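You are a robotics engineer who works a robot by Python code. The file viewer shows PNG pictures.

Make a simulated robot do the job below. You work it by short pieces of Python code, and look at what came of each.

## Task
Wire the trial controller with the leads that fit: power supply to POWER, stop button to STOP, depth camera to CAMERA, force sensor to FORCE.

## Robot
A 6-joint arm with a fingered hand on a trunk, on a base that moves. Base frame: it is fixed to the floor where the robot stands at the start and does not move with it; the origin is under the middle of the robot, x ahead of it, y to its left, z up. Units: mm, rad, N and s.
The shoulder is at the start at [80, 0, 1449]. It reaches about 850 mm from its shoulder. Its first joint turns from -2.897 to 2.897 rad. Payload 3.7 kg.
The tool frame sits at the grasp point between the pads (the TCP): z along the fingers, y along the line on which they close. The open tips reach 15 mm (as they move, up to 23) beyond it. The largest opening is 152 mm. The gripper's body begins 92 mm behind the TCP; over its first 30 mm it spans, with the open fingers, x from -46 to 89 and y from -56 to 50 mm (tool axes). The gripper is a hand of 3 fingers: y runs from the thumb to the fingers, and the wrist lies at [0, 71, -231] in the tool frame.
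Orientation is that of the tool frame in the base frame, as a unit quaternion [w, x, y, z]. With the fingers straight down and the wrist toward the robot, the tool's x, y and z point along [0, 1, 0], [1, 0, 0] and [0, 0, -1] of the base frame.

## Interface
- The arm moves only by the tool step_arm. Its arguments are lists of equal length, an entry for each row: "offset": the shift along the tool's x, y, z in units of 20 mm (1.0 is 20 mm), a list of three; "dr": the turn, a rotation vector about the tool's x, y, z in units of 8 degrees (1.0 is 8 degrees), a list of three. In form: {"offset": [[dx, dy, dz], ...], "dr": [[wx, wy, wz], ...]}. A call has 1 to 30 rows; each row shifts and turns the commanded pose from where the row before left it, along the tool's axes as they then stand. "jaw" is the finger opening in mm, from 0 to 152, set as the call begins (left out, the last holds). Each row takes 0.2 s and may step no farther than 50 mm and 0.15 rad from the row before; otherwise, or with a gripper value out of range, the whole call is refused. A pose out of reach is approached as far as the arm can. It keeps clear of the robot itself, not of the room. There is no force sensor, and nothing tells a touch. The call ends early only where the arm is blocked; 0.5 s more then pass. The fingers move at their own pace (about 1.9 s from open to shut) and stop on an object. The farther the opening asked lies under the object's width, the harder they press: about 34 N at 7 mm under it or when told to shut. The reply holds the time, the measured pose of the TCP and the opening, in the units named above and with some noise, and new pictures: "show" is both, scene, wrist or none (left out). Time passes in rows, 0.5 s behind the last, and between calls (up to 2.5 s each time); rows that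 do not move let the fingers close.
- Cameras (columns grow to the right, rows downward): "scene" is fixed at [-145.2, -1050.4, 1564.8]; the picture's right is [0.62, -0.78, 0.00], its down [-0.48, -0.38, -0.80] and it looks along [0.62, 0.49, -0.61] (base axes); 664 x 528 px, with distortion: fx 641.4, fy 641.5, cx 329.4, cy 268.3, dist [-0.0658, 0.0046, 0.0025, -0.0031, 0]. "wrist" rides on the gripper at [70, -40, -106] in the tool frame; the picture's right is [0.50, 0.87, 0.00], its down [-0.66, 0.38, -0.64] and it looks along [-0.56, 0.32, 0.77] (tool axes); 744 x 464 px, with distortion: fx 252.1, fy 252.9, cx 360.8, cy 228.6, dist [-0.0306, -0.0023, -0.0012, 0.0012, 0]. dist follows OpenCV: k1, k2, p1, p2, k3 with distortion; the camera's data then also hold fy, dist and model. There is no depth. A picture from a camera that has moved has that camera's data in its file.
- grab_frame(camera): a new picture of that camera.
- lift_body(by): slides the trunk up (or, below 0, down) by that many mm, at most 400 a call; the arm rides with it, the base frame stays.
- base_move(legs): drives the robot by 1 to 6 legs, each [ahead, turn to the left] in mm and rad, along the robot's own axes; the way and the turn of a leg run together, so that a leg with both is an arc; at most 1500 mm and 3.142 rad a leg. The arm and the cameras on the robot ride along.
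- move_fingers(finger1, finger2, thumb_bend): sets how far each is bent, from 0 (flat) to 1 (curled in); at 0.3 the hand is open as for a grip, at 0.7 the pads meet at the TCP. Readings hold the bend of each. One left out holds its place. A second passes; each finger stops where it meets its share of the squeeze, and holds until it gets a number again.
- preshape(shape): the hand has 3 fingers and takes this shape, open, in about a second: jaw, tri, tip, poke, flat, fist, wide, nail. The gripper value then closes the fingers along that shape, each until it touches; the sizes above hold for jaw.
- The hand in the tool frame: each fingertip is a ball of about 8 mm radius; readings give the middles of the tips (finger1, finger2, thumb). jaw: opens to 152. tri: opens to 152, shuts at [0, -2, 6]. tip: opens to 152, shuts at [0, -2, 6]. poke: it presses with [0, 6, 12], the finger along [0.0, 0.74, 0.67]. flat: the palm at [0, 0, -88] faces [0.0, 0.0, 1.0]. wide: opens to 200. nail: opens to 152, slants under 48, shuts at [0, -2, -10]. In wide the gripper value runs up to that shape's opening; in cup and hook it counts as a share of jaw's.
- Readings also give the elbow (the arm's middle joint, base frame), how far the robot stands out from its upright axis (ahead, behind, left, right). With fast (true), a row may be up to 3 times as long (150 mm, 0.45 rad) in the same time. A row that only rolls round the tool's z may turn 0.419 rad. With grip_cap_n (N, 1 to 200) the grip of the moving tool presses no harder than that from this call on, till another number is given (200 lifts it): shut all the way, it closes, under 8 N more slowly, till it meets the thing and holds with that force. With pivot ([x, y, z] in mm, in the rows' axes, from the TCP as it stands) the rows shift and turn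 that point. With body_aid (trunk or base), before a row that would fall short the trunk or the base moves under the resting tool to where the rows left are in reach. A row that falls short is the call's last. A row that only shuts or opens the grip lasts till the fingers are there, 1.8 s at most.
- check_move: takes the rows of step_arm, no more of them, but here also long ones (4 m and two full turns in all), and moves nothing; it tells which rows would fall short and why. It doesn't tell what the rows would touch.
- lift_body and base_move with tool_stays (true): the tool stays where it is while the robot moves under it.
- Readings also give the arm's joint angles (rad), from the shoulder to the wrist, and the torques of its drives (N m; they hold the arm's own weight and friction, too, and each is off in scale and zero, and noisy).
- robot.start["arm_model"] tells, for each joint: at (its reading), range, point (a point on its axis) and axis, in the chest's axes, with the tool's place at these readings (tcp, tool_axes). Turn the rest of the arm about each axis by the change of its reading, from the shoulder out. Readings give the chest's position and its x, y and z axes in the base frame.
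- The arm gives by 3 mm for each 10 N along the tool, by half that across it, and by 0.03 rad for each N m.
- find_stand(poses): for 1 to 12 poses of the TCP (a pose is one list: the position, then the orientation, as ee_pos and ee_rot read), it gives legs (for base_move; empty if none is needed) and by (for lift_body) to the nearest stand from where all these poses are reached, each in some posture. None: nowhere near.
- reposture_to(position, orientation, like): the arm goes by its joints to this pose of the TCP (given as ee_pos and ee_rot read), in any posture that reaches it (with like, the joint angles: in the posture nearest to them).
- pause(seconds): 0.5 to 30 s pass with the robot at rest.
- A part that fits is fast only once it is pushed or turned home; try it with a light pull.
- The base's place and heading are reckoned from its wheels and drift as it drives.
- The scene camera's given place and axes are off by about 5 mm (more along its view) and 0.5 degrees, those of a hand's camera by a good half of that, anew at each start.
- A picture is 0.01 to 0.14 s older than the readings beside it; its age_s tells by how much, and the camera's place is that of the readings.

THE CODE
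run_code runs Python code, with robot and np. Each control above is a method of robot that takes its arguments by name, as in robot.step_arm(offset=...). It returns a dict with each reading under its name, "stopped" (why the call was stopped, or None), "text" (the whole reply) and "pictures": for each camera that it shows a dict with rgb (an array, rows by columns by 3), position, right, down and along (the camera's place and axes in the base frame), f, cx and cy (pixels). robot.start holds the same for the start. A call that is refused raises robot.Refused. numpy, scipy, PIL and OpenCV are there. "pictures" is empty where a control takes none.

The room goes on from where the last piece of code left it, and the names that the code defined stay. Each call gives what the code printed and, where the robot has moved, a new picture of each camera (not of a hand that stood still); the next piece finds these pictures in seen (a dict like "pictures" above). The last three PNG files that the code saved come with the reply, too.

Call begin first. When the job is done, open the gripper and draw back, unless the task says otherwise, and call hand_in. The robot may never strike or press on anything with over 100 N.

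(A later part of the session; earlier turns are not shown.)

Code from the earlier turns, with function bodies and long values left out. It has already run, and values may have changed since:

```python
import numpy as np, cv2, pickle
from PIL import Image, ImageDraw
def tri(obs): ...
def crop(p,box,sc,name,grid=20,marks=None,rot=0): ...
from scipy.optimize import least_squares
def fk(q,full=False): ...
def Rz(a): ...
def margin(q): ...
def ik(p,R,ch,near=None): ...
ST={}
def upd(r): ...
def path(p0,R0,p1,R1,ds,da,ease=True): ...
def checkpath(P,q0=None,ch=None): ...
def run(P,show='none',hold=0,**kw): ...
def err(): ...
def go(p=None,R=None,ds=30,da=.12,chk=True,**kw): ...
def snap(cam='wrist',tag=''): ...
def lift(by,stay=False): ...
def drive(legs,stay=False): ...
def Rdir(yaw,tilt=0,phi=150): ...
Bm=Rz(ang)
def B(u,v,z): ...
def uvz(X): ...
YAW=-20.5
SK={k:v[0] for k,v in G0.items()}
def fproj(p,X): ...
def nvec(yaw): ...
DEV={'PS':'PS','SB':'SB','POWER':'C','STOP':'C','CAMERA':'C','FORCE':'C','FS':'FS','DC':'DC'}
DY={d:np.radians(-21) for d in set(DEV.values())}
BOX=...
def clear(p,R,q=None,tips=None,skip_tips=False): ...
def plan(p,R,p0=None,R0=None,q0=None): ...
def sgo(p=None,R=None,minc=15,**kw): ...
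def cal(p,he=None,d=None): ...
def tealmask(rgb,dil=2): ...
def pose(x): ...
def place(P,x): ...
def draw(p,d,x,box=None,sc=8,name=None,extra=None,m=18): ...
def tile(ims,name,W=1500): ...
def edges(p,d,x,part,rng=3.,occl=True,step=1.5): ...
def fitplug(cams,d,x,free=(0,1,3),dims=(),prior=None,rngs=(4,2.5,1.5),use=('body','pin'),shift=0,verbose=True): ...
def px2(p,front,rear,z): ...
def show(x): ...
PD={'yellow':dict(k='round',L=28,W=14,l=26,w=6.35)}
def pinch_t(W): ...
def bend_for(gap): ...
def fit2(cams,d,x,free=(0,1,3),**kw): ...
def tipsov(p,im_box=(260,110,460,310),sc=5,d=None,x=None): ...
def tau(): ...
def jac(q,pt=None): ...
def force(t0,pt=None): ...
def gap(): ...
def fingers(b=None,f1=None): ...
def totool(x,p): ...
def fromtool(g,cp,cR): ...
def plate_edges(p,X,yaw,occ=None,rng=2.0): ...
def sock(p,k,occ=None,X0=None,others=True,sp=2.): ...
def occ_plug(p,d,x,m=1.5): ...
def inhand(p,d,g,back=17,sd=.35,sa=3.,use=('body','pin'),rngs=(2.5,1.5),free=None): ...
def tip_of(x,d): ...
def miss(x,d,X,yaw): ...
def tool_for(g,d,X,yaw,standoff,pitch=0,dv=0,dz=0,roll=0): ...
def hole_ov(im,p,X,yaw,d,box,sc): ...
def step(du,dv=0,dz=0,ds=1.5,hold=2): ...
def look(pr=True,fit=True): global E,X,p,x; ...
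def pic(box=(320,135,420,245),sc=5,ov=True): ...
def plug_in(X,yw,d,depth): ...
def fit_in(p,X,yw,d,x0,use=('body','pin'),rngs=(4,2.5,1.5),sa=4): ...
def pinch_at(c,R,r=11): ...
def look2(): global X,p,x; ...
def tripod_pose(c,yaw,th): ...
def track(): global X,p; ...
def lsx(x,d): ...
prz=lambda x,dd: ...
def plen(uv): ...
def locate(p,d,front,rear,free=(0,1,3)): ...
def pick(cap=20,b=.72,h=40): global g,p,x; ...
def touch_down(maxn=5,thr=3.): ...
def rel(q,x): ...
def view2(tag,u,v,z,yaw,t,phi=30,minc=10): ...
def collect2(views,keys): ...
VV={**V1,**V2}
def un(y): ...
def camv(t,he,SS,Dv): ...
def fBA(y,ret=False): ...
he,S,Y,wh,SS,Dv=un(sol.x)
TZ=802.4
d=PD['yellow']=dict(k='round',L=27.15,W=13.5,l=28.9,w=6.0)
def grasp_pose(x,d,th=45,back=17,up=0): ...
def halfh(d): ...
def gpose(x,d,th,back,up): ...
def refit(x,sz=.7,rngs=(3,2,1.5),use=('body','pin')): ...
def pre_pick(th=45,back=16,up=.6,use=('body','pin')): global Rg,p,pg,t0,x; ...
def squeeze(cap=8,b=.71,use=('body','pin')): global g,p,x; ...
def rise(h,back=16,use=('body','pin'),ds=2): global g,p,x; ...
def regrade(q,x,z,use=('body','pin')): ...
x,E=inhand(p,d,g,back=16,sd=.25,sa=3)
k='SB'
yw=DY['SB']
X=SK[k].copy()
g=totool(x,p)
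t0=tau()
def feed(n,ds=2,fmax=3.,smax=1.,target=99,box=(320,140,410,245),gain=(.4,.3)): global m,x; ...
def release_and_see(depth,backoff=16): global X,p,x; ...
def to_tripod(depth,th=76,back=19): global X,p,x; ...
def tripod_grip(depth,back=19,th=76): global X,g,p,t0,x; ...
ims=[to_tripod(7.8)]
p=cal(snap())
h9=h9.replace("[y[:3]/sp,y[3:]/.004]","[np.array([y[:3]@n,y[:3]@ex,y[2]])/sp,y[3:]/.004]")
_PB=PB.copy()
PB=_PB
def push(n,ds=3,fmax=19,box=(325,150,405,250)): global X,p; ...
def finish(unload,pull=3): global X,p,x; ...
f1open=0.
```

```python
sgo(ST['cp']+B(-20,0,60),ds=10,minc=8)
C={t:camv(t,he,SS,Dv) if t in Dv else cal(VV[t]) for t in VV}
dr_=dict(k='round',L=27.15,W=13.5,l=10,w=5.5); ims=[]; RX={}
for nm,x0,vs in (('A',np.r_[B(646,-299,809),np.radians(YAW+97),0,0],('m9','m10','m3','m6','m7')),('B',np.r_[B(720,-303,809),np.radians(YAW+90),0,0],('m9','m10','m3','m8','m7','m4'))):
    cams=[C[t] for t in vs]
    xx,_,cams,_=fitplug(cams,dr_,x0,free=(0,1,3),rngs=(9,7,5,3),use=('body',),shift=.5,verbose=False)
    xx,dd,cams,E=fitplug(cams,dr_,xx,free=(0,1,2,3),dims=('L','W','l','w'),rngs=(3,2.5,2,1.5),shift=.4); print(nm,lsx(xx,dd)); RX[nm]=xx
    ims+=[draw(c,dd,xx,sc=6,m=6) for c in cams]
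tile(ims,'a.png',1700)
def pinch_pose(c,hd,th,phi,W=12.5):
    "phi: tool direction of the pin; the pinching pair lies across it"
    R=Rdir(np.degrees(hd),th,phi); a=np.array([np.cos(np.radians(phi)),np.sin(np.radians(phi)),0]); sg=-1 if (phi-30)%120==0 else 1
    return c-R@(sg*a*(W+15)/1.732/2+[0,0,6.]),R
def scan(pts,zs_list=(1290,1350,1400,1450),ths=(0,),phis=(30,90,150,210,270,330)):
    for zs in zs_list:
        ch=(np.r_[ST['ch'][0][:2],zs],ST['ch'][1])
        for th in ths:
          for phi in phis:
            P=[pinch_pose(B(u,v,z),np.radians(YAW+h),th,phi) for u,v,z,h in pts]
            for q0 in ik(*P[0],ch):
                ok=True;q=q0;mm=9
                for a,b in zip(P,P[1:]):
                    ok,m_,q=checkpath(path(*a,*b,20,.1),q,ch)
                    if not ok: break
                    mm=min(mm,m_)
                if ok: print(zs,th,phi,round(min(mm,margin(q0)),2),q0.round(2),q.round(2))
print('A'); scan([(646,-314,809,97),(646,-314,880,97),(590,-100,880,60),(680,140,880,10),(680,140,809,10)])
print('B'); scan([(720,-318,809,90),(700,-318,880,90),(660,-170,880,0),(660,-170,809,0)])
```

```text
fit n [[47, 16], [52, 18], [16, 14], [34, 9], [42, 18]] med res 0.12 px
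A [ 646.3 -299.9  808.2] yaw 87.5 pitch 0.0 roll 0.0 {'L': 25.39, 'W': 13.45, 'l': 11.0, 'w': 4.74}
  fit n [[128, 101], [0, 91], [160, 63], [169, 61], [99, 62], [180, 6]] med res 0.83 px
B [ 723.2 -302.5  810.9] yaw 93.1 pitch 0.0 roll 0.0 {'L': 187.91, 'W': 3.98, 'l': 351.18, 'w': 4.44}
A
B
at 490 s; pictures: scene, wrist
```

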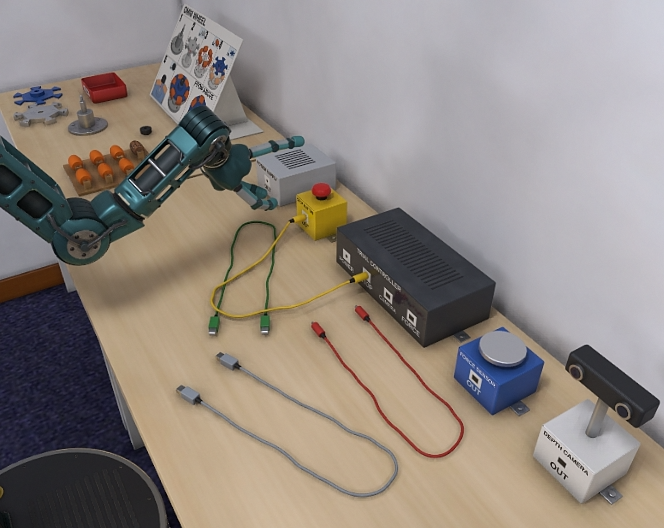

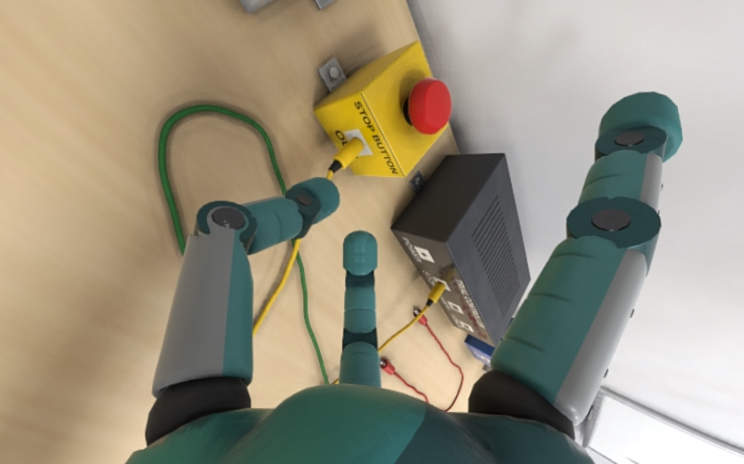

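```python
def chest_at(vb,zs,ub=85,hd=0): return (B(ub,vb,zs),Rz(np.radians(YAW+hd)))
PL={'redA':(646,-314,809,88),'redB':(722,-317,809,90),'gr1':(499,-200,809,-120),'gr2':(573,-248,809,-119),'gy1':(487,-285,809,113),'gy2':(410,-315,809,113)}
for nm,(u,v,z,h) in PL.items():
    print(nm)
    for phi,th in ((30,45),(30,30),(30,15),(270,45),(270,25),(150,25),(330,15),(90,15),(210,15)):
        row=''
        for vb in (100,0,-70,-200,-300,-400,-500,-600,-700):
            best=(0,0)
            for zs in (1200,1250,1300,1350,1400,1450):
                L=ik(*pinch_pose(B(u,v,z),np.radians(YAW+h),th,phi),chest_at(vb,zs))
                if L: best=max(best,(round(max(map(margin,L)),2),zs))
            row+=' %4d:%s'%(vb,'%.2f@%d'%best if best[0] else '   --    ')
        print('  ',phi,th,row)
```

```text
redA
   30 45   100:   --        0:   --      -70:   --     -200:   --     -300:   --     -400:   --     -500:   --     -600:0.21@1250 -700:   --    
   30 30   100:   --        0:   --      -70:   --     -200:   --     -300:   --     -400:   --     -500:   --     -600:   --     -700:   --    
   30 15   100:   --        0:   --      -70:   --     -200:   --     -300:   --     -400:   --     -500:   --     -600:   --     -700:   --    
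   270 45   100:   --        0:   --      -70:   --     -200:   --     -300:0.04@1200 -400:0.23@1250 -500:0.46@1300 -600:0.64@1250 -700:0.83@1200
   270 25   100:   --        0:   --      -70:   --     -200:0.08@1250 -300:0.22@1300 -400:0.46@1350 -500:0.64@1350 -600:0.74@1300 -700:0.78@1200
   150 25   100:   --        0:   --      -70:0.07@1350 -200:0.24@1200 -300:0.41@1250 -400:0.66@1450 -500:0.94@1400 -600:0.94@1350 -700:0.75@1250
   330 15   100:   --        0:   --      -70:   --     -200:   --     -300:   --     -400:0.03@1300 -500:   --     -600:0.04@1200 -700:   --    
   90 15   100:   --        0:0.53@1200  -70:0.64@1300 -200:0.55@1350 -300:0.64@1400 -400:0.53@1400 -500:0.41@1350 -600:0.16@1250 -700:   --    
   210 15   100:   --        0:   --      -70:0.54@1250 -200:0.77@1350 -300:0.85@1400 -400:0.63@1450 -500:0.52@1450 -600:0.16@1400 -700:0.06@1200
redB
   30 45   100:   --        0:   --      -70:   --     -200:   --     -300:   --     -400:   --     -500:   --     -600:   --     -700:   --    
   30 30   100:   --        0:   --      -70:   --     -200:   --     -300:   --     -400:   --     -500:   --     -600:   --     -700:   --    
   30 15   100:   --        0:   --      -70:   --     -200:   --     -300:   --     -400:   --     -500:   --     -600:   --     -700:   --    
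   270 45   100:   --        0:   --      -70:   --     -200:   --     -300:   --     -400:   --     -500:   --     -600:   --     -700:   --    
   270 25   100:   --        0:   --      -70:   --     -200:   --     -300:   --     -400:0.32@1200 -500:0.47@1200 -600:0.36@1200 -700:   --    
   150 25   100:   --        0:   --      -70:   --     -200:0.20@1200 -300:0.39@1200 -400:0.57@1350 -500:0.80@1300 -600:0.78@1250 -700:   --    
   330 15   100:   --        0:   --      -70:   --     -200:   --     -300:   --     -400:   --     -500:   --     -600:   --     -700:   --    
   90 15   100:   --        0:   --      -70:   --     -200:0.46@1250 -300:0.39@1250 -400:0.36@1250 -500:0.30@1200 -600:   --     -700:   --    
   210 15   100:   --        0:   --      -70:   --     -200:0.72@1250 -300:0.71@1300 -400:0.65@1350 -500:0.52@1350 -600:0.17@1300 -700:   --    
gr1
   30 45   100:0.56@1250    0:0.36@1250  -70:0.21@1250 -200:0.34@1450 -300:0.40@1400 -400:0.46@1350 -500:0.23@1200 -600:   --     -700:   --    
   30 30   100:0.57@1300    0:0.38@1250  -70:0.22@1250 -200:0.20@1450 -300:0.46@1450 -400:0.57@1400 -500:0.44@1350 -600:   --     -700:   --    
   30 15   100:0.79@1450    0:0.46@1450  -70:0.22@1250 -200:0.07@1450 -300:0.41@1450 -400:0.68@1450 -500:0.76@1400 -600:0.61@1300 -700:   --    
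   270 45   100:0.20@1300    0:   --      -70:   --     -200:   --     -300:   --     -400:   --     -500:   --     -600:   --     -700:   --    
   270 25   100:0.49@1400    0:0.24@1400  -70:0.10@1400 -200:   --     -300:   --     -400:   --     -500:   --     -600:   --     -700:   --    
   150 25   100:   --        0:0.03@1400  -70:0.25@1450 -200:0.25@1450 -300:0.39@1450 -400:0.35@1400 -500:0.22@1300 -600:   --     -700:   --    
   330 15   100:0.80@1450    0:0.95@1450  -70:0.83@1450 -200:0.56@1450 -300:0.47@1450 -400:0.32@1400 -500:0.14@1300 -600:   --     -700:   --    
   90 15   100:0.54@1450    0:0.60@1450  -70:0.62@1450 -200:0.75@1450 -300:0.70@1450 -400:0.45@1450 -500:0.28@1450 -600:0.06@1350 -700:   --    
   210 15   100:0.02@1350    0:   --      -70:   --     -200:   --     -300:   --     -400:   --     -500:   --     -600:   --     -700:   --    
gr2
   30 45   100:0.60@1200    0:0.46@1200  -70:0.35@1200 -200:0.12@1200 -300:0.18@1350 -400:0.31@1300 -500:   --     -600:   --     -700:   --    
   30 30   100:0.60@1250    0:0.42@1250  -70:0.33@1200 -200:0.09@1200 -300:0.38@1450 -400:0.48@1400 -500:0.48@1300 -600:   --     -700:   --    
   30 15   100:0.71@1350    0:0.55@1450  -70:0.31@1450 -200:0.04@1200 -300:0.21@1450 -400:0.52@1450 -500:0.67@1400 -600:0.59@1300 -700:   --    
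   270 45   100:0.25@1200    0:0.10@1250  -70:   --     -200:   --     -300:   --     -400:   --     -500:   --     -600:   --     -700:   --    
   270 25   100:0.35@1250    0:0.21@1300  -70:0.22@1350 -200:0.11@1350 -300:   --     -400:   --     -500:   --     -600:   --     -700:   --    
   150 25   100:   --        0:   --      -70:0.09@1350 -200:   --     -300:0.07@1350 -400:0.33@1350 -500:0.16@1250 -600:   --     -700:   --    
   330 15   100:0.58@1400    0:0.82@1400  -70:0.86@1400 -200:0.67@1450 -300:0.51@1400 -400:0.33@1350 -500:0.13@1250 -600:   --     -700:   --    
   90 15   100:0.38@1300    0:0.62@1400  -70:0.59@1450 -200:0.82@1450 -300:0.89@1450 -400:0.69@1450 -500:0.47@1400 -600:0.25@1300 -700:   --    
   210 15   100:   --        0:   --      -70:   --     -200:0.07@1350 -300:   --     -400:   --     -500:   --     -600:   --     -700:   --    
gy1
   30 45   100:   --        0:   --      -70:   --     -200:   --     -300:0.07@1400 -400:0.04@1400 -500:0.14@1400 -600:0.07@1350 -700:   --    
   30 30   100:   --        0:0.14@1300  -70:0.11@1350 -200:0.34@1450 -300:0.20@1450 -400:0.19@1450 -500:0.35@1450 -600:   --     -700:   --    
   30 15   100:0.39@1300    0:0.45@1400  -70:0.49@1450 -200:0.22@1450 -300:0.12@1450 -400:0.10@1450 -500:0.25@1450 -600:   --     -700:0.06@1250
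   270 45   100:   --        0:   --      -70:   --     -200:   --     -300:   --     -400:   --     -500:0.14@1350 -600:0.37@1350 -700:0.56@1300
   270 25   100:   --        0:   --      -70:   --     -200:   --     -300:0.23@1450 -400:0.27@1450 -500:0.48@1450 -600:0.58@1400 -700:0.73@1350
   150 25   100:0.43@1250    0:0.66@1400  -70:0.62@1450 -200:0.28@1450 -300:0.10@1200 -400:0.31@1250 -500:0.56@1450 -600:0.90@1450 -700:0.91@1400
   330 15   100:   --        0:   --      -70:   --     -200:   --     -300:0.05@1450 -400:0.10@1450 -500:   --     -600:0.03@1350 -700:0.25@1300
   90 15   100:0.20@1350    0:0.43@1450  -70:0.55@1450 -200:0.79@1450 -300:0.67@1450 -400:0.56@1450 -500:0.52@1450 -600:0.51@1450 -700:0.43@1350
   210 15   100:   --        0:0.27@1350  -70:0.32@1400 -200:0.50@1450 -300:0.66@1450 -400:0.88@1450 -500:0.76@1450 -600:0.55@1450 -700:0.50@1450
gy2
   30 45   100:   --        0:0.03@1250  -70:0.21@1350 -200:0.04@1400 -300:0.14@1450 -400:0.09@1450 -500:0.15@1450 -600:0.33@1450 -700:0.33@1400
   30 30   100:0.14@1200    0:0.26@1350  -70:0.25@1400 -200:0.19@1450 -300:0.07@1450 -400:0.02@1450 -500:0.06@1450 -600:0.20@1450 -700:0.23@1400
   30 15   100:0.54@1350    0:0.63@1450  -70:0.43@1450 -200:0.20@1450 -300:0.05@1450 -400:   --     -500:   --     -600:0.15@1450 -700:   --    
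   270 45   100:   --        0:   --      -70:   --     -200:   --     -300:   --     -400:   --     -500:0.09@1400 -600:0.36@1400 -700:0.59@1350
   270 25   100:   --        0:   --      -70:   --     -200:0.03@1450 -300:   --     -400:0.09@1450 -500:0.35@1450 -600:0.62@1450 -700:0.77@1400
   150 25   100:0.49@1300    0:0.59@1400  -70:0.70@1450 -200:0.47@1450 -300:0.17@1450 -400:0.19@1300 -500:0.59@1450 -600:0.99@1450 -700:1.06@1450
   330 15   100:   --        0:   --      -70:   --     -200:   --     -300:   --     -400:   --     -500:0.02@1450 -600:0.23@1450 -700:0.31@1400
   90 15   100:0.03@1400    0:0.18@1450  -70:0.31@1450 -200:0.67@1450 -300:0.69@1450 -400:0.53@1450 -500:0.41@1450 -600:0.39@1450 -700:0.39@1450
   210 15   100:0.05@1200    0:0.08@1350  -70:0.40@1450 -200:0.32@1450 -300:0.48@1450 -400:0.77@1450 -500:0.75@1450 -600:0.39@1450 -700:0.13@1450
at 490 s; pictures: none, as the robot has not moved
```

```python
def feas(P,ch):
    best=None
    for q0 in ik(*P[0],ch):
        ok=True;q=q0;mm=margin(q0)
        for a,b in zip(P,P[1:]):
            ok,m_,q=checkpath(path(*a,*b,30,.15),q,ch)
            if not ok: break
            mm=min(mm,m_)
        if ok and (best is None or mm>best[0]): best=(round(mm,2),q0,q)
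    return best
def PP(u,v,z,h,th,phi,rev=False): return pinch_pose(B(u,v,z),np.radians(YAW+h+(180 if rev else 0)),th,phi)
res=[]
for zs in (1250,1300,1350,1400,1450):
  ch=(np.r_[ST['ch'][0][:2],zs],ST['ch'][1])
  for phi,th,rev in ((30,45,1),(30,25,1),(30,10,1),(270,25,1),(270,10,1),(150,25,1),(150,10,1),(150,25,0),(270,10,0),(30,0,1)):
    a=[PP(646,-313,809,88,th,phi,rev),PP(646,-313,850,88,th,phi,rev)]
    if not feas(a,ch): continue
    for u,v in ((600,120),(540,120),(480,100)):
      for h in (0,20,40,60):
        f=feas(a+[PP(560,-100,860,(88+h)/2,th,phi,rev),PP(u,v,860,h,th,phi,rev),PP(u,v,809,h,th,phi,rev)],ch)
        if f and f[0]>.08: res.append((h,-f[0],zs,phi,th,rev,u,v,f[1].round(2).tolist()))
for r_ in sorted(res)[:25]: print(r_)
```

```text
at 490 s; pictures: none, as the robot has not moved
```

```python
res=[]
for vb in (-300,-400,-500):
 for zs in (1230,1300,1370):
  ch=chest_at(vb,zs,80)
  for phi,th in ((150,25),(150,35),(150,15),(270,25),(270,15),(270,35)):
    out=[]
    for nm,a,dest in (('A',(646,-313,809,88),((600,-90),(560,-60))),('B',(722,-317,809,82),((660,-340),(650,-300)))):
        P=[PP(*a,th,phi),PP(a[0],a[1],850,a[3],th,phi)]; best=None
        if feas(P,ch):
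          for h in (0,15,30,45):
            for u,v in dest:
                f=feas(P+[PP(u,v,850,h,th,phi),PP(u,v,809,h,th,phi)],ch)
                if f and f[0]>.06 and best is None: best=(nm,h,u,v,float(f[0]))
        out.append(best)
    if any(out): print(vb,zs,phi,th,out)
```

```text
-300 1230 150 25 [None, ('B', 30, 660, -340, 0.16)]
-300 1230 150 35 [('A', 45, 600, -90, 0.14), ('B', 15, 660, -340, 0.16)]
-300 1230 150 15 [None, ('B', 30, 660, -340, 0.09)]
-300 1230 270 15 [None, ('B', 15, 660, -340, 0.21)]
-300 1300 150 25 [('A', 30, 600, -90, 0.08), ('B', 0, 660, -340, 0.1)]
-300 1300 150 35 [('A', 30, 600, -90, 0.2), ('B', 0, 660, -340, 0.22)]
-300 1300 150 15 [('A', 45, 600, -90, 0.12), ('B', 15, 660, -340, 0.15)]
-300 1300 270 25 [('A', 45, 600, -90, 0.15), None]
-300 1300 270 15 [('A', 45, 600, -90, 0.15), None]
-300 1370 150 25 [('A', 15, 600, -90, 0.15), ('B', 0, 660, -340, 0.3)]
-300 1370 150 35 [('A', 0, 600, -90, 0.12), ('B', 0, 660, -340, 0.27)]
-300 1370 150 15 [('A', 15, 600, -90, 0.09), ('B', 0, 660, -340, 0.23)]
-400 1230 150 25 [None, ('B', 30, 660, -340, 0.08)]
-400 1230 150 35 [('A', 45, 600, -90, 0.14), ('B', 15, 660, -340, 0.07)]
-400 1230 150 15 [None, ('B', 45, 660, -340, 0.12)]
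-400 1230 270 25 [('A', 45, 600, -90, 0.08), ('B', 30, 660, -340, 0.35)]
-400 1230 270 15 [None, ('B', 30, 660, -340, 0.27)]
-400 1230 270 35 [('A', 45, 600, -90, 0.15), ('B', 15, 660, -340, 0.1)]
-400 1300 150 25 [('A', 30, 600, -90, 0.1), ('B', 15, 660, -340, 0.14)]
-400 1300 150 35 [('A', 15, 600, -90, 0.07), ('B', 0, 660, -340, 0.11)]
-400 1300 150 15 [('A', 30, 600, -90, 0.07), ('B', 30, 660, -340, 0.18)]
-400 1300 270 25 [('A', 45, 600, -90, 0.16), None]
-400 1300 270 15 [('A', 45, 600, -90, 0.09), None]
-400 1300 270 35 [('A', 45, 600, -90, 0.28), None]
-400 1370 150 25 [('A', 15, 600, -90, 0.24), ('B', 0, 660, -340, 0.21)]
-400 1370 150 35 [('A', 15, 600, -90, 0.28), ('B', 0, 660, -340, 0.31)]
-400 1370 150 15 [('A', 45, 600, -90, 0.37), ('B', 0, 660, -340, 0.17)]
-400 1370 270 15 [('A', 45, 600, -90, 0.17), None]
-500 1230 150 25 [('A', 30, 600, -90, 0.08), ('B', 45, 660, -340, 0.15)]
-500 1230 150 35 [('A', 30, 600, -90, 0.11), ('B', 30, 660, -340, 0.14)]
-500 1230 150 15 [None, ('B', 45, 660, -340, 0.09)]
-500 1230 270 25 [None, ('B', 30, 660, -340, 0.13)]
-500 1230 270 15 [None, ('B', 30, 660, -340, 0.08)]
-500 1230 270 35 [None, ('B', 30, 660, -340, 0.22)]
-500 1300 150 25 [('A', 45, 600, -90, 0.36), ('B', 15, 660, -340, 0.09)]
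-500 1300 150 35 [('A', 30, 600, -90, 0.31), ('B', 15, 660, -340, 0.19)]
-500 1300 150 15 [None, ('B', 30, 660, -340, 0.15)]
-500 1370 150 25 [None, ('B', 0, 660, -340, 0.2)]
-500 1370 150 35 [None, ('B', 0, 660, -340, 0.26)]
at 490 s; pictures: none, as the robot has not moved
```

```python
fingers(.6,.45)
sgo(B(600,-40,900),Rdir(YAW-10,45,30)); r=lift(80); print(uvz(ST['p']),r['robot x, y, heading'],uvz(np.r_[r['robot x, y, heading'][:2],0]))
r=drive([[-60,0],[0,-np.pi/2],[330,0],[0,np.pi/2],[55,0]]); print(r['text']); print(uvz(ST['p']),uvz(np.r_[r['robot x, y, heading'][:2],0]))
```

```text
[599.8 -37.8 981.8] [51.7, -96.5, -0.365] [ 81.7 -72.9   0. ]
clock: 506.3
ee_pos: [425.6, -540.6, 983.2]
ee_rot: [0.196, 0.924, -0.005, 0.33]
finger_gap: 58.5
shape: fingers
bend: [0.45, 0.6, 0.6]
fingertips: [[48.4, 27.9, 6.1], [-22.5, 13.8, 5.7], [-1.0, -27.3, 5.4]]
joint angles: [-0.019, 0.089, 0.0, 2.175, 0.515, -1.744, 1.222]
joint torques: [-0.34, 6.5, 0.37, 5.44, 0.23, 0.66, -0.05]
elbow: [64.8, -447.6, 1029.0]
trunk travel left (down, up): [-728.0, 112.0]
robot x, y, heading: [-73.4, -396.5, -0.364]
stands out: [570.0, 268.0, 304.0, 304.0]
chest position: [-71.7, -396.9, 1367.3]
chest axes: [[0.9342, -0.3567, 0.0], [0.3567, 0.9342, 0.0], [0.0, 0.0, 1.0]]
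[ 585.2 -361.8  983.2] [  67.1 -397.6    0. ]
at 506 s; pictures: scene, wrist
```

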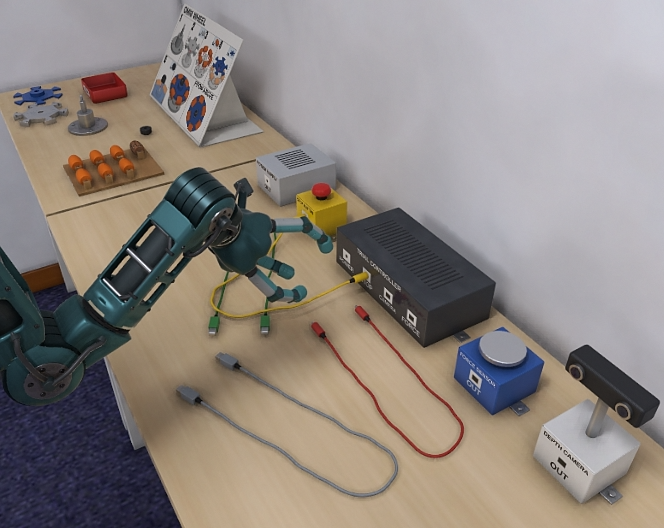

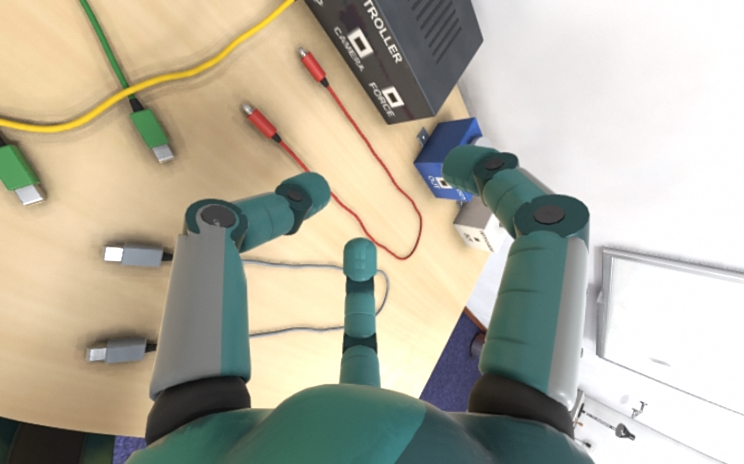

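```python
r=drive([[12,0]]); print(uvz(np.r_[r['robot x, y, heading'][:2],0]),r['robot x, y, heading'])
fingers(.45,.3)
V2={}
for i,c in enumerate([(680,-330,890,0,55,10),(715,-365,880,0,65,-30),(690,-420,880,20,55,20),(680,-500,890,0,60,-10),(715,-575,875,0,65,-30),(690,-600,880,15,50,20),(660,-680,890,-15,60,-20),(680,-730,880,-15,60,-30)]):
    try: view2('n%d'%i,*c)
    except RuntimeError as e: print(i,c,e)
tile([crop(q,(130,0,630,330),1.1,None,grid=50) for q in V2.values()],'a.png',1700)
```

```text
[  83.7 -395.6    0. ] [-57.1, -400.3, -0.368]
at 527 s; pictures: scene, wrist, a.png
```

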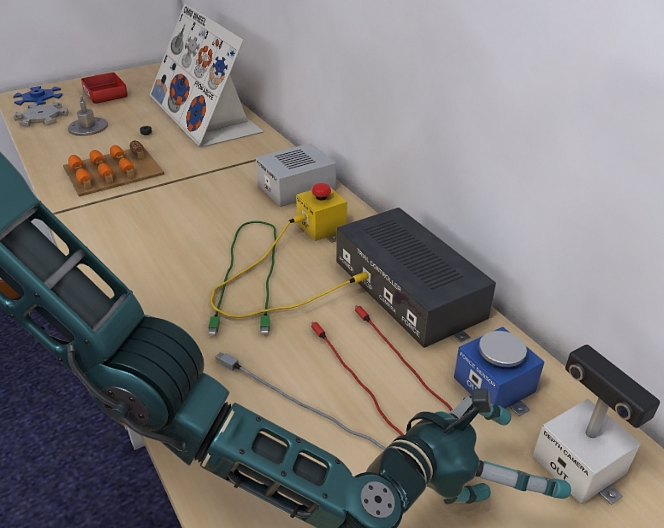

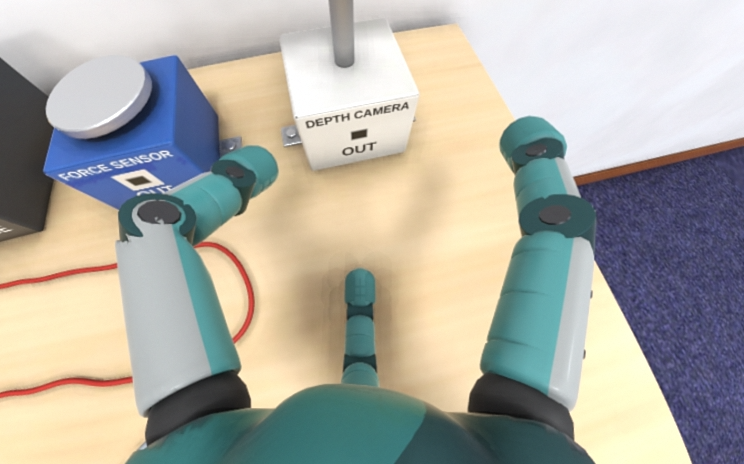

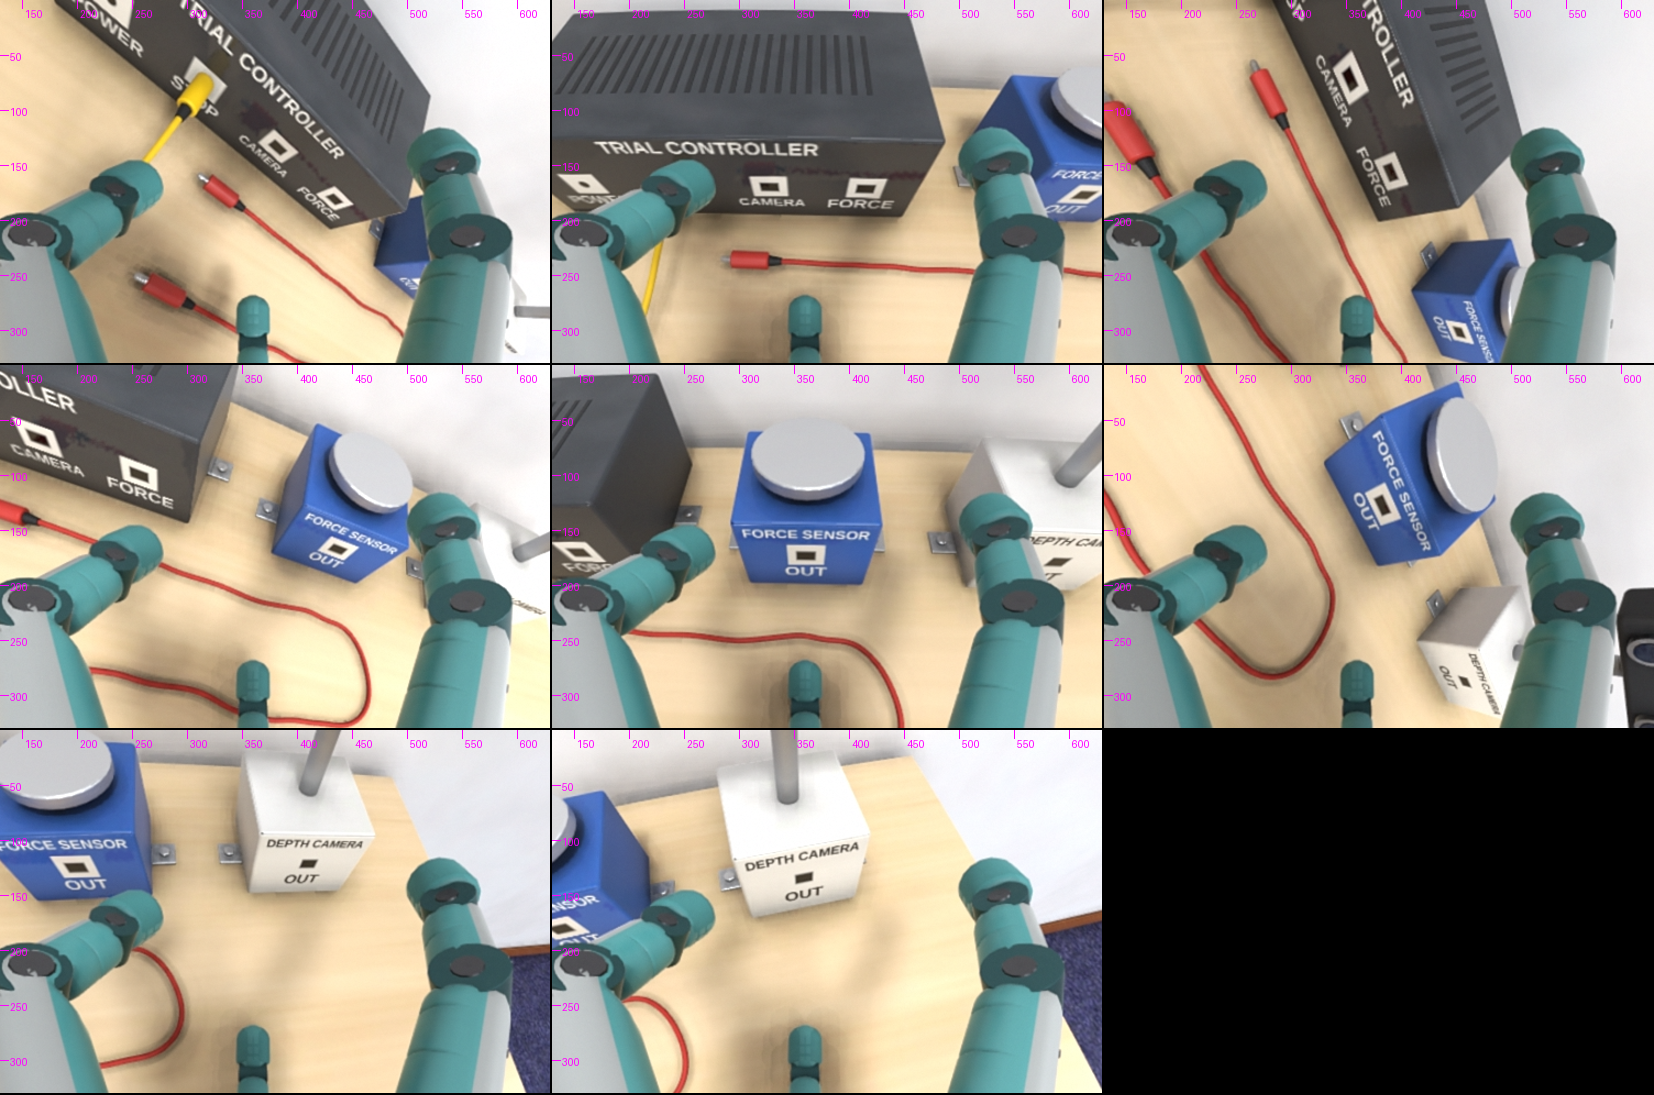

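```python
C2={t:cal(q) for t,q in V2.items()}
def tp(i,X_,Y_): return (C2['n%d'%i],(130+(X_-552*(i%3))/1.1,(Y_-365*(i//3))/1.1))
G1={'CAMERA':tri([tp(0,277,146),tp(1,770,186),tp(2,1350,77),tp(3,40,440)]),'FORCE':tri([tp(0,334,200),tp(1,866,189),tp(2,1390,172),tp(3,138,472)]),
'FS':tri([tp(3,338,549),tp(4,805,555),tp(5,1382,503),tp(6,73,867)]),'DC':tri([tp(5,1464,681),tp(6,308,863),tp(7,804,877)])}
SK1={k_:v.copy() for k_,v in SK.items()}; DY1=dict(DY)
for k_,(X_,e) in G1.items(): print(k_,uvz(X_),np.abs(e).max())
dlt=(G1['CAMERA'][0]+G1['FORCE'][0]-SK['CAMERA']-SK['FORCE'])/2; print(uvz(dlt))
for k_ in list(SK): SK[k_]=SK[k_]+dlt
SK['FS']=G1['FS'][0]; SK['DC']=G1['DC'][0]; DY['FS']=DY['DC']=DY['C']
def platepts(X,yaw,w=26.32,h=22.54):
    ex=np.array([np.sin(yaw),-np.cos(yaw),0]); ez=np.array([0,0,1.])
    return np.array([X,X-ex*w/2+ez*h/2,X+ex*w/2+ez*h/2,X+ex*w/2-ez*h/2,X-ex*w/2-ez*h/2])
def reloc(views,keys,free=()):
    "rigid shift and turn of the known sockets; sockets in free are fitted on their own"
    obs=collect2(views,keys); ts=sorted({o[0] for o in obs}); c=np.mean([SK[k_] for k_ in keys],0); free=list(free)
    def un(y):
        M=Rz(y[3]); S={k_:c+M@(v-c)+y[:3] for k_,v in SK.items()}
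        for i,k_ in enumerate(free): S[k_]=SK[k_]+y[4+3*i:7+3*i]
        return S,dict(zip(ts,y[4+3*len(free):].reshape(-1,6)))
    def f(y):
        S,Dv=un(y); Cc={t:cal(views[t],None,Dv[t]) for t in ts}
        return np.r_[np.concatenate([(fproj(Cc[t],platepts(S[k_],DY[DEV[k_]]+y[3])[:len(uv)])-uv).ravel() for t,k_,uv,_ in obs])/.2,np.ravel([Dv[t]/np.r_[.6,.6,.6,.0025,.0025,.0025] for t in ts]),y[3]/.02]
    s=least_squares(f,np.zeros(4+3*len(free)+6*len(ts)),x_scale='jac',loss='soft_l1',f_scale=2); S,Dv=un(s.x); SK.update(S)
    for k_ in DY: DY[k_]+=s.x[3]
    print('shift',uvz(s.x[:3]),'turn %.2f'%np.degrees(s.x[3]),'n',len(obs),'med %.2f'%np.median(np.abs(s.fun)))
    return obs,Dv
for it in range(2): obs,Dv2=reloc(V2,['POWER','CAMERA','FORCE','FS','DC'],('FS','DC'))
for k_ in SK: print(k_,uvz(SK[k_]),np.degrees(DY[DEV[k_]]).round(2))
ims=[]
for t,k_,uv,dd in obs:
    print(t,k_,'%.2f %.2f'%(dd['w'],dd['h']),np.round(dd.get('size',0),2),round(np.linalg.norm(SK[k_]-V2[t]['position'])))
    im=np.clip(dd['im'],0,255).astype(np.uint8).copy(); cv2.putText(im,k_+' '+t,(2,14),0,.5,(255,0,255)); ims.append(Image.fromarray(im))
tile(ims,'a.png',1700)
```

```text
CAMERA [ 784.  -340.2  837.8] 2.8
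FORCE [ 779.4 -410.1  840.5] 1.4
FS [ 774.9 -574.9  840.7] 2.3
DC [ 772.2 -755.9  837.6] 1.4
[  2.7 -10.   -0.8]
shift [-0.9 -0.4 -0.2] turn -0.64 n 16 med 0.64
shift [ 0.   0.  -0.1] turn 0.01 n 16 med 0.61
PS [794.9 144.  839.8] -21.66
SB [790.7 -35.9 839.4] -21.77
POWER [ 786.6 -200.8  838.9] -21.66
STOP [ 784.6 -270.7  838.9] -21.66
CAMERA [ 782.7 -340.6  838.9] -21.66
FORCE [ 780.7 -410.5  838.9] -21.66
FS [ 776.5 -575.5  838.6] -21.66
DC [ 771.3 -755.   838.6] -21.66
n0 CAMERA 12.94 9.21 [26.26 22.28] 236
n0 FORCE 12.76 9.02 [25.88 22.38] 262
n1 POWER 6.57 6.61 [26.25 22.24] 267
n1 CAMERA 13.20 9.17 [26.36 22.67] 209
n1 FORCE 13.17 9.13 [26.22 21.96] 211
n1 FS 13.04 9.31 [26.66 22.23] 292
n2 CAMERA 13.02 9.00 [26.57 22.62] 226
n2 FORCE 13.15 9.19 [26.3  22.65] 223
n3 CAMERA 13.11 8.98 [26.68 22.58] 269
n3 FORCE 13.27 9.27 [26.35 22.37] 241
n4 CAMERA 12.77 9.23 [25.66 22.55] 309
n4 FORCE 13.16 9.39 [26.   22.75] 260
n5 DC 12.54 9.03 0 292
n6 DC 13.09 9.04 0 258
n7 FS 13.27 9.42 [26.36 22.25] 265
n7 DC 13.10 9.11 0 224
at 527 s; pictures: a.png
```

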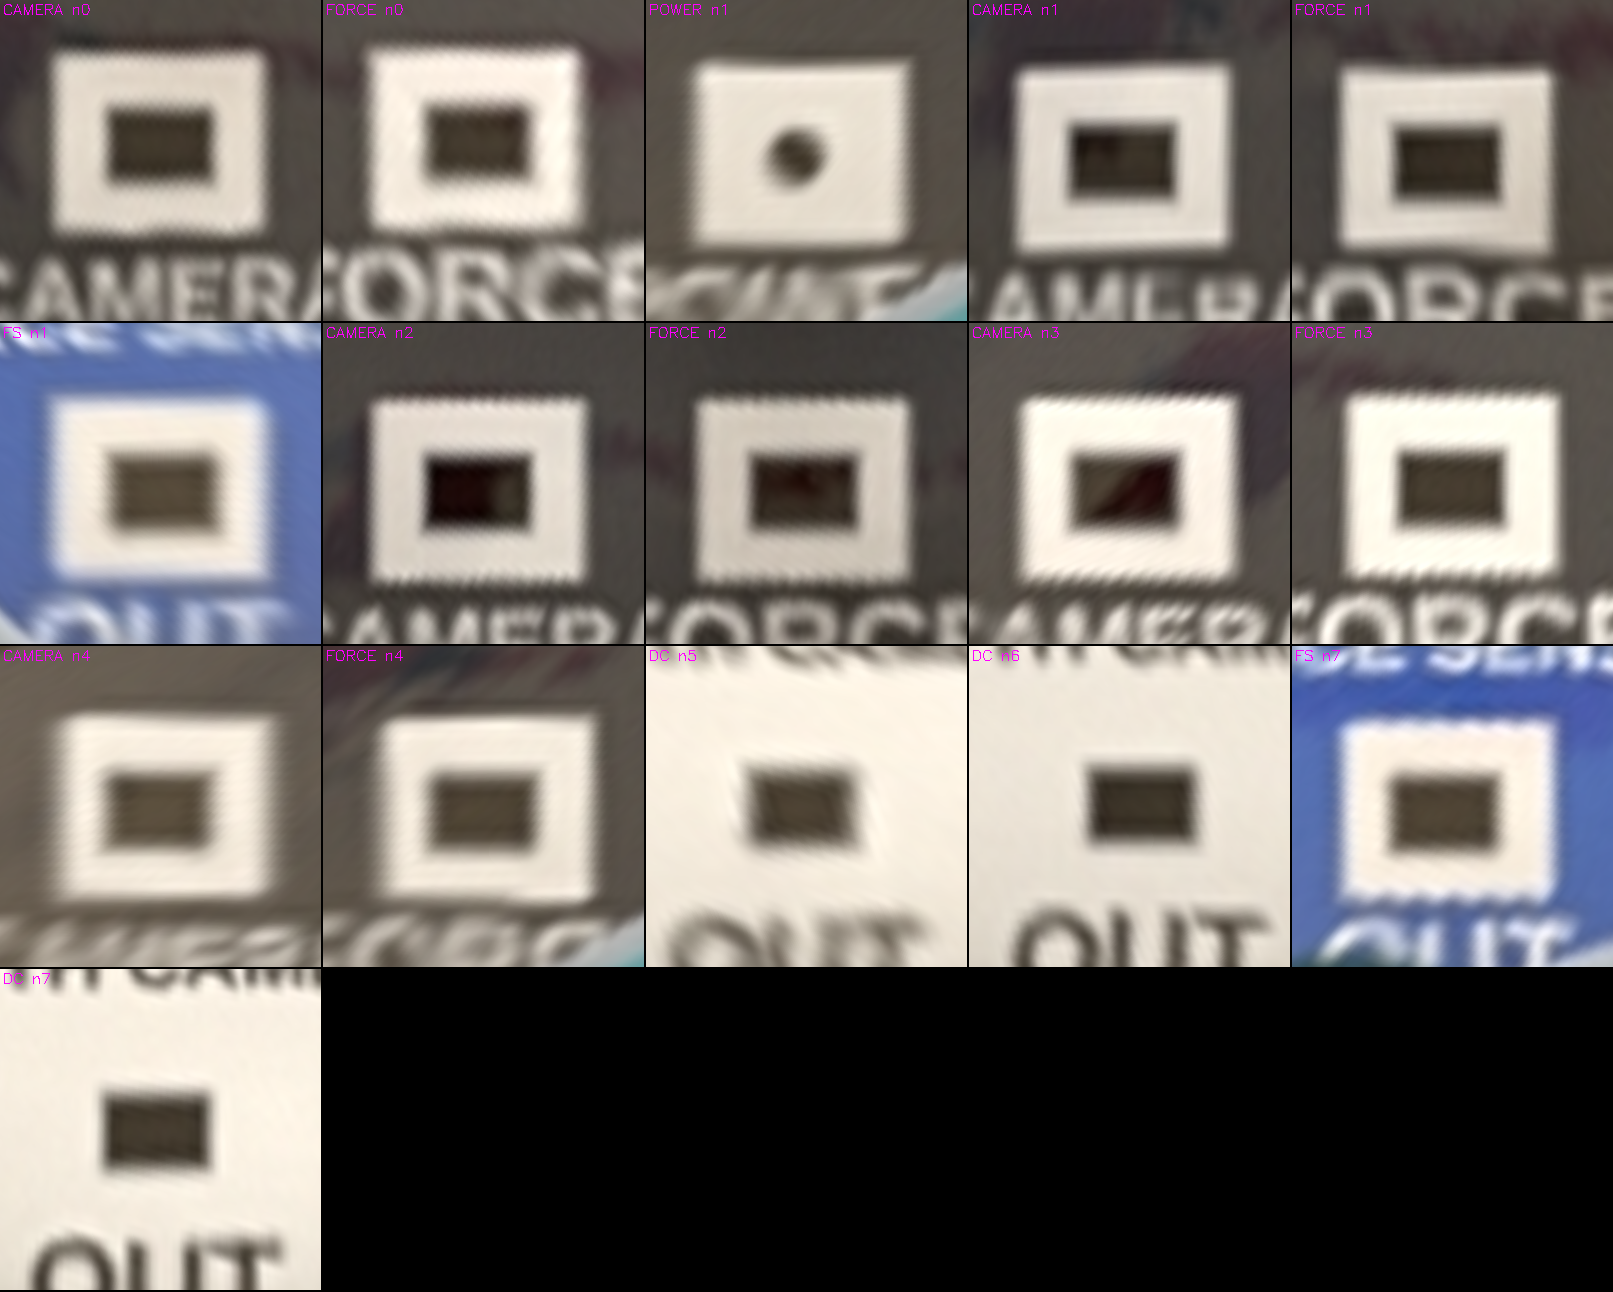

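```python
def setworld():
    global TZ,BOX
    TZ=SK['FORCE'][2]-38; U={k_:SK[k_]@Bm for k_ in SK}; BOX=[]
    for k_,v0,v1,dp,h in (('PS',-57,57,145,72),('SB',-41,41,80,73),('FS',-47,47,92,86),('DC',-47,47,92,72)): BOX.append((U[k_][0]-1,U[k_][0]+dp,U[k_][1]+v0,U[k_][1]+v1,TZ+h))
    for k_ in ('POWER','STOP','CAMERA','FORCE'): BOX.append((U[k_][0]-1,U[k_][0]+145,U[k_][1]-40,U[k_][1]+40,TZ+81))
    u,v,_=U['SB']; BOX.append((u+18,u+62,v-22,v+22,TZ+103)); u,v,_=U['DC']; BOX+=[(u+36,u+55,v-9,v+9,TZ+150),(u+27,u+62,v-62,v+62,TZ+180),(u+170,2000,-3000,3000,3000)]
setworld(); print(TZ)
PHI=30; PAIR={30:(1,2,0),150:(0,2,1),270:(0,1,2)}; FN=['finger1','finger2','thumb_bend']
def gap():
    t=np.array(ST['r']['fingertips']); i,j,_=PAIR[PHI]; return round(float(np.linalg.norm(t[i]-t[j])-16),1)
def fingers(b=None,f1=None):
    i,j,o=PAIR[PHI]; kw={}
    if b is not None: kw[FN[i]]=float(b); kw[FN[j]]=float(b)
    if f1 is not None: kw[FN[o]]=float(f1)
    return upd(robot.move_fingers(**kw))
def rel(q,x):
    t,R=pose(x); T=q['cp']+q['tips'][list(PAIR[PHI][:2])]@q['cR'].T; return ((T-t)@R).round(1).tolist()
def gpose(x,d,th,back,up,dyaw=0):
    c=np.array(x[:3])-back*nvec(x[3]); c[2]+=7.-halfh(d)+up
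    return pinch_pose(c,x[3]+np.radians(dyaw),th,PHI,d['W']-1)
d=PD['red']=dict(k='round',L=25.5,W=13.45,l=11,w=5.2)
xa=px2(C2['n0'],(130+146/1.1,281/1.1),(130+181/1.1,299/1.1),TZ+6.7); xb=px2(C2['n1'],(130+(732-552)/1.1,260/1.1),(130+(769-552)/1.1,260/1.1),TZ+6.7)
xa,_,_,_=fit2([C2['n0']],d,xa); xb,dd,cams,E=fit2([cal(V2[t],None,Dv2[t]) for t in ('n0','n1','n2')],d,xb,shift=.3); print(show(xa),show(xb))
xb,dd,cams,E=fitplug(cams,d,xb,free=(0,1,2,3),dims=('L','W','l','w'),rngs=(2,1.5,1.5),shift=.3); print(lsx(xb,dd)); tile([draw(c,dd,xb,sc=8,m=6) for c in cams],'a.png')
PHI=150
pg,Rg=gpose(xa,d,32,15,0); tgt=(pg-nvec(xa[3])*30+[0,0,60],Rg)
print(ST['q'],ik(*tgt,ST['ch']),plan(*tgt))
```

```text
800.9026156462105
  fit n [[53, 21]] med res 0.06 px
  fit n [[46, 17], [47, 15], [60, 20]] med res 0.14 px
[ 650.9 -308.7  807.6] yaw 87.1 pitch 0.0 roll 0.0 [ 738.9 -312.1  807.6] yaw 87.3 pitch 0.0 roll 0.0
  fit n [[48, 14], [50, 12], [64, 17]] med res 0.03 px
[ 738.6 -311.1  808.4] yaw 87.4 pitch 0.0 roll 0.0 {'L': 26.82, 'W': 13.09, 'l': 9.03, 'w': 4.45}
[ 0.845  0.581  0.     0.581  1.632 -1.176  0.318] [array([ 0.083,  0.388,  0.   ,  1.416,  0.166, -1.216, -2.498])] None
at 527 s; pictures: a.png
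```

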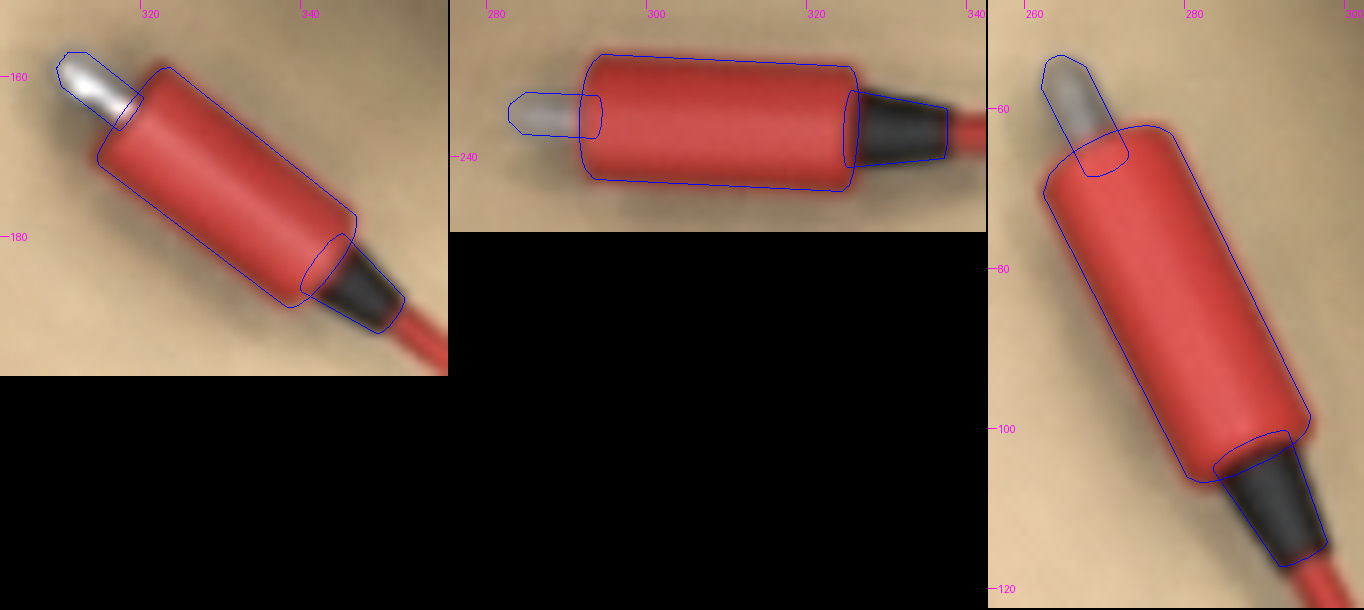

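```python
d=PD['red']=dict(k='round',L=27.1,W=13.45,l=9.3,w=5.1)
def jpath(q0,q1,ch=None,stepq=.07):
    cp,cR=ch or ST['ch']; n=max(2,int(np.ceil(np.abs(q1-q0).max()/stepq))); out=[]
    for t in np.arange(1,n+1)/n:
        s_=.6*t+.4*t*t*(3-2*t); q=q0+(q1-q0)*s_; pp,RR=fk(q); out.append((cp+cR@pp,cR@RR,q))
    return out
def jgo(p1,R1,minc=25,dry=False,hold=2):
    q0=ik(ST['cp'],ST['cR'],ST['ch'],ST['q'])[0]; L=[q for q in ik(p1,R1,ST['ch'],q0) if q[5]*q0[5]>0]; assert L,'no ik'
    q1=L[0]; best=None
    for up in (0,.15,.3,.45):
        qm=(q0+q1)/2; qm[3]=min(qm[3]+up*.5,2.5); qm[1]+=up*.5
        J=jpath(q0,qm,stepq=.06)+jpath(qm,q1,stepq=.06) if up else jpath(q0,q1,stepq=.06)
        c=min(clear(a,b,q) for a,b,q in J); 
        if c>=min(minc,clear(ST['cp'],ST['cR'])-1,clear(p1,R1)-1): best=J; break
    print('jgo',q0.round(2),q1.round(2),'up',up,'clear %.0f'%c)
    assert best is not None,'no clear path'
    P=[(a,b) for a,b,q in best]; P[-1]=(np.array(p1),R1); Q=[]; a0=(ST['cp'],ST['cR'])
    for a in P: Q+=path(*a0,*a,40,.14,ease=False); a0=a
    if not dry: return run(Q,hold=hold)
sgo(B(620,-600,930),Rdir(YAW-10,55,-10))
fingers(bend_for(22),0.3)
pg,Rg=gpose(xa,d,32,15,0); jgo(pg-nvec(xa[3])*25+[0,0,60],Rg); fingers(f1=0.); print(err())
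sgo(pg-nvec(xa[3])*15+[0,0,28],Rg,ds=8,hold=2,minc=10); p=cal(snap()); draw(p,d,xa,(280,130,440,290),5,'a.png')
```

```text
jgo [ 0.73  0.14  0.    1.63  1.16 -1.4   0.82] [ 0.07  0.38  0.    1.42  0.16 -1.22 -2.49] up 0 clear 55
(array([-3.14,  0.44,  1.73]), array([-0.06,  0.13,  0.11]))
at 546 s; pictures: scene, wrist, a.png
```

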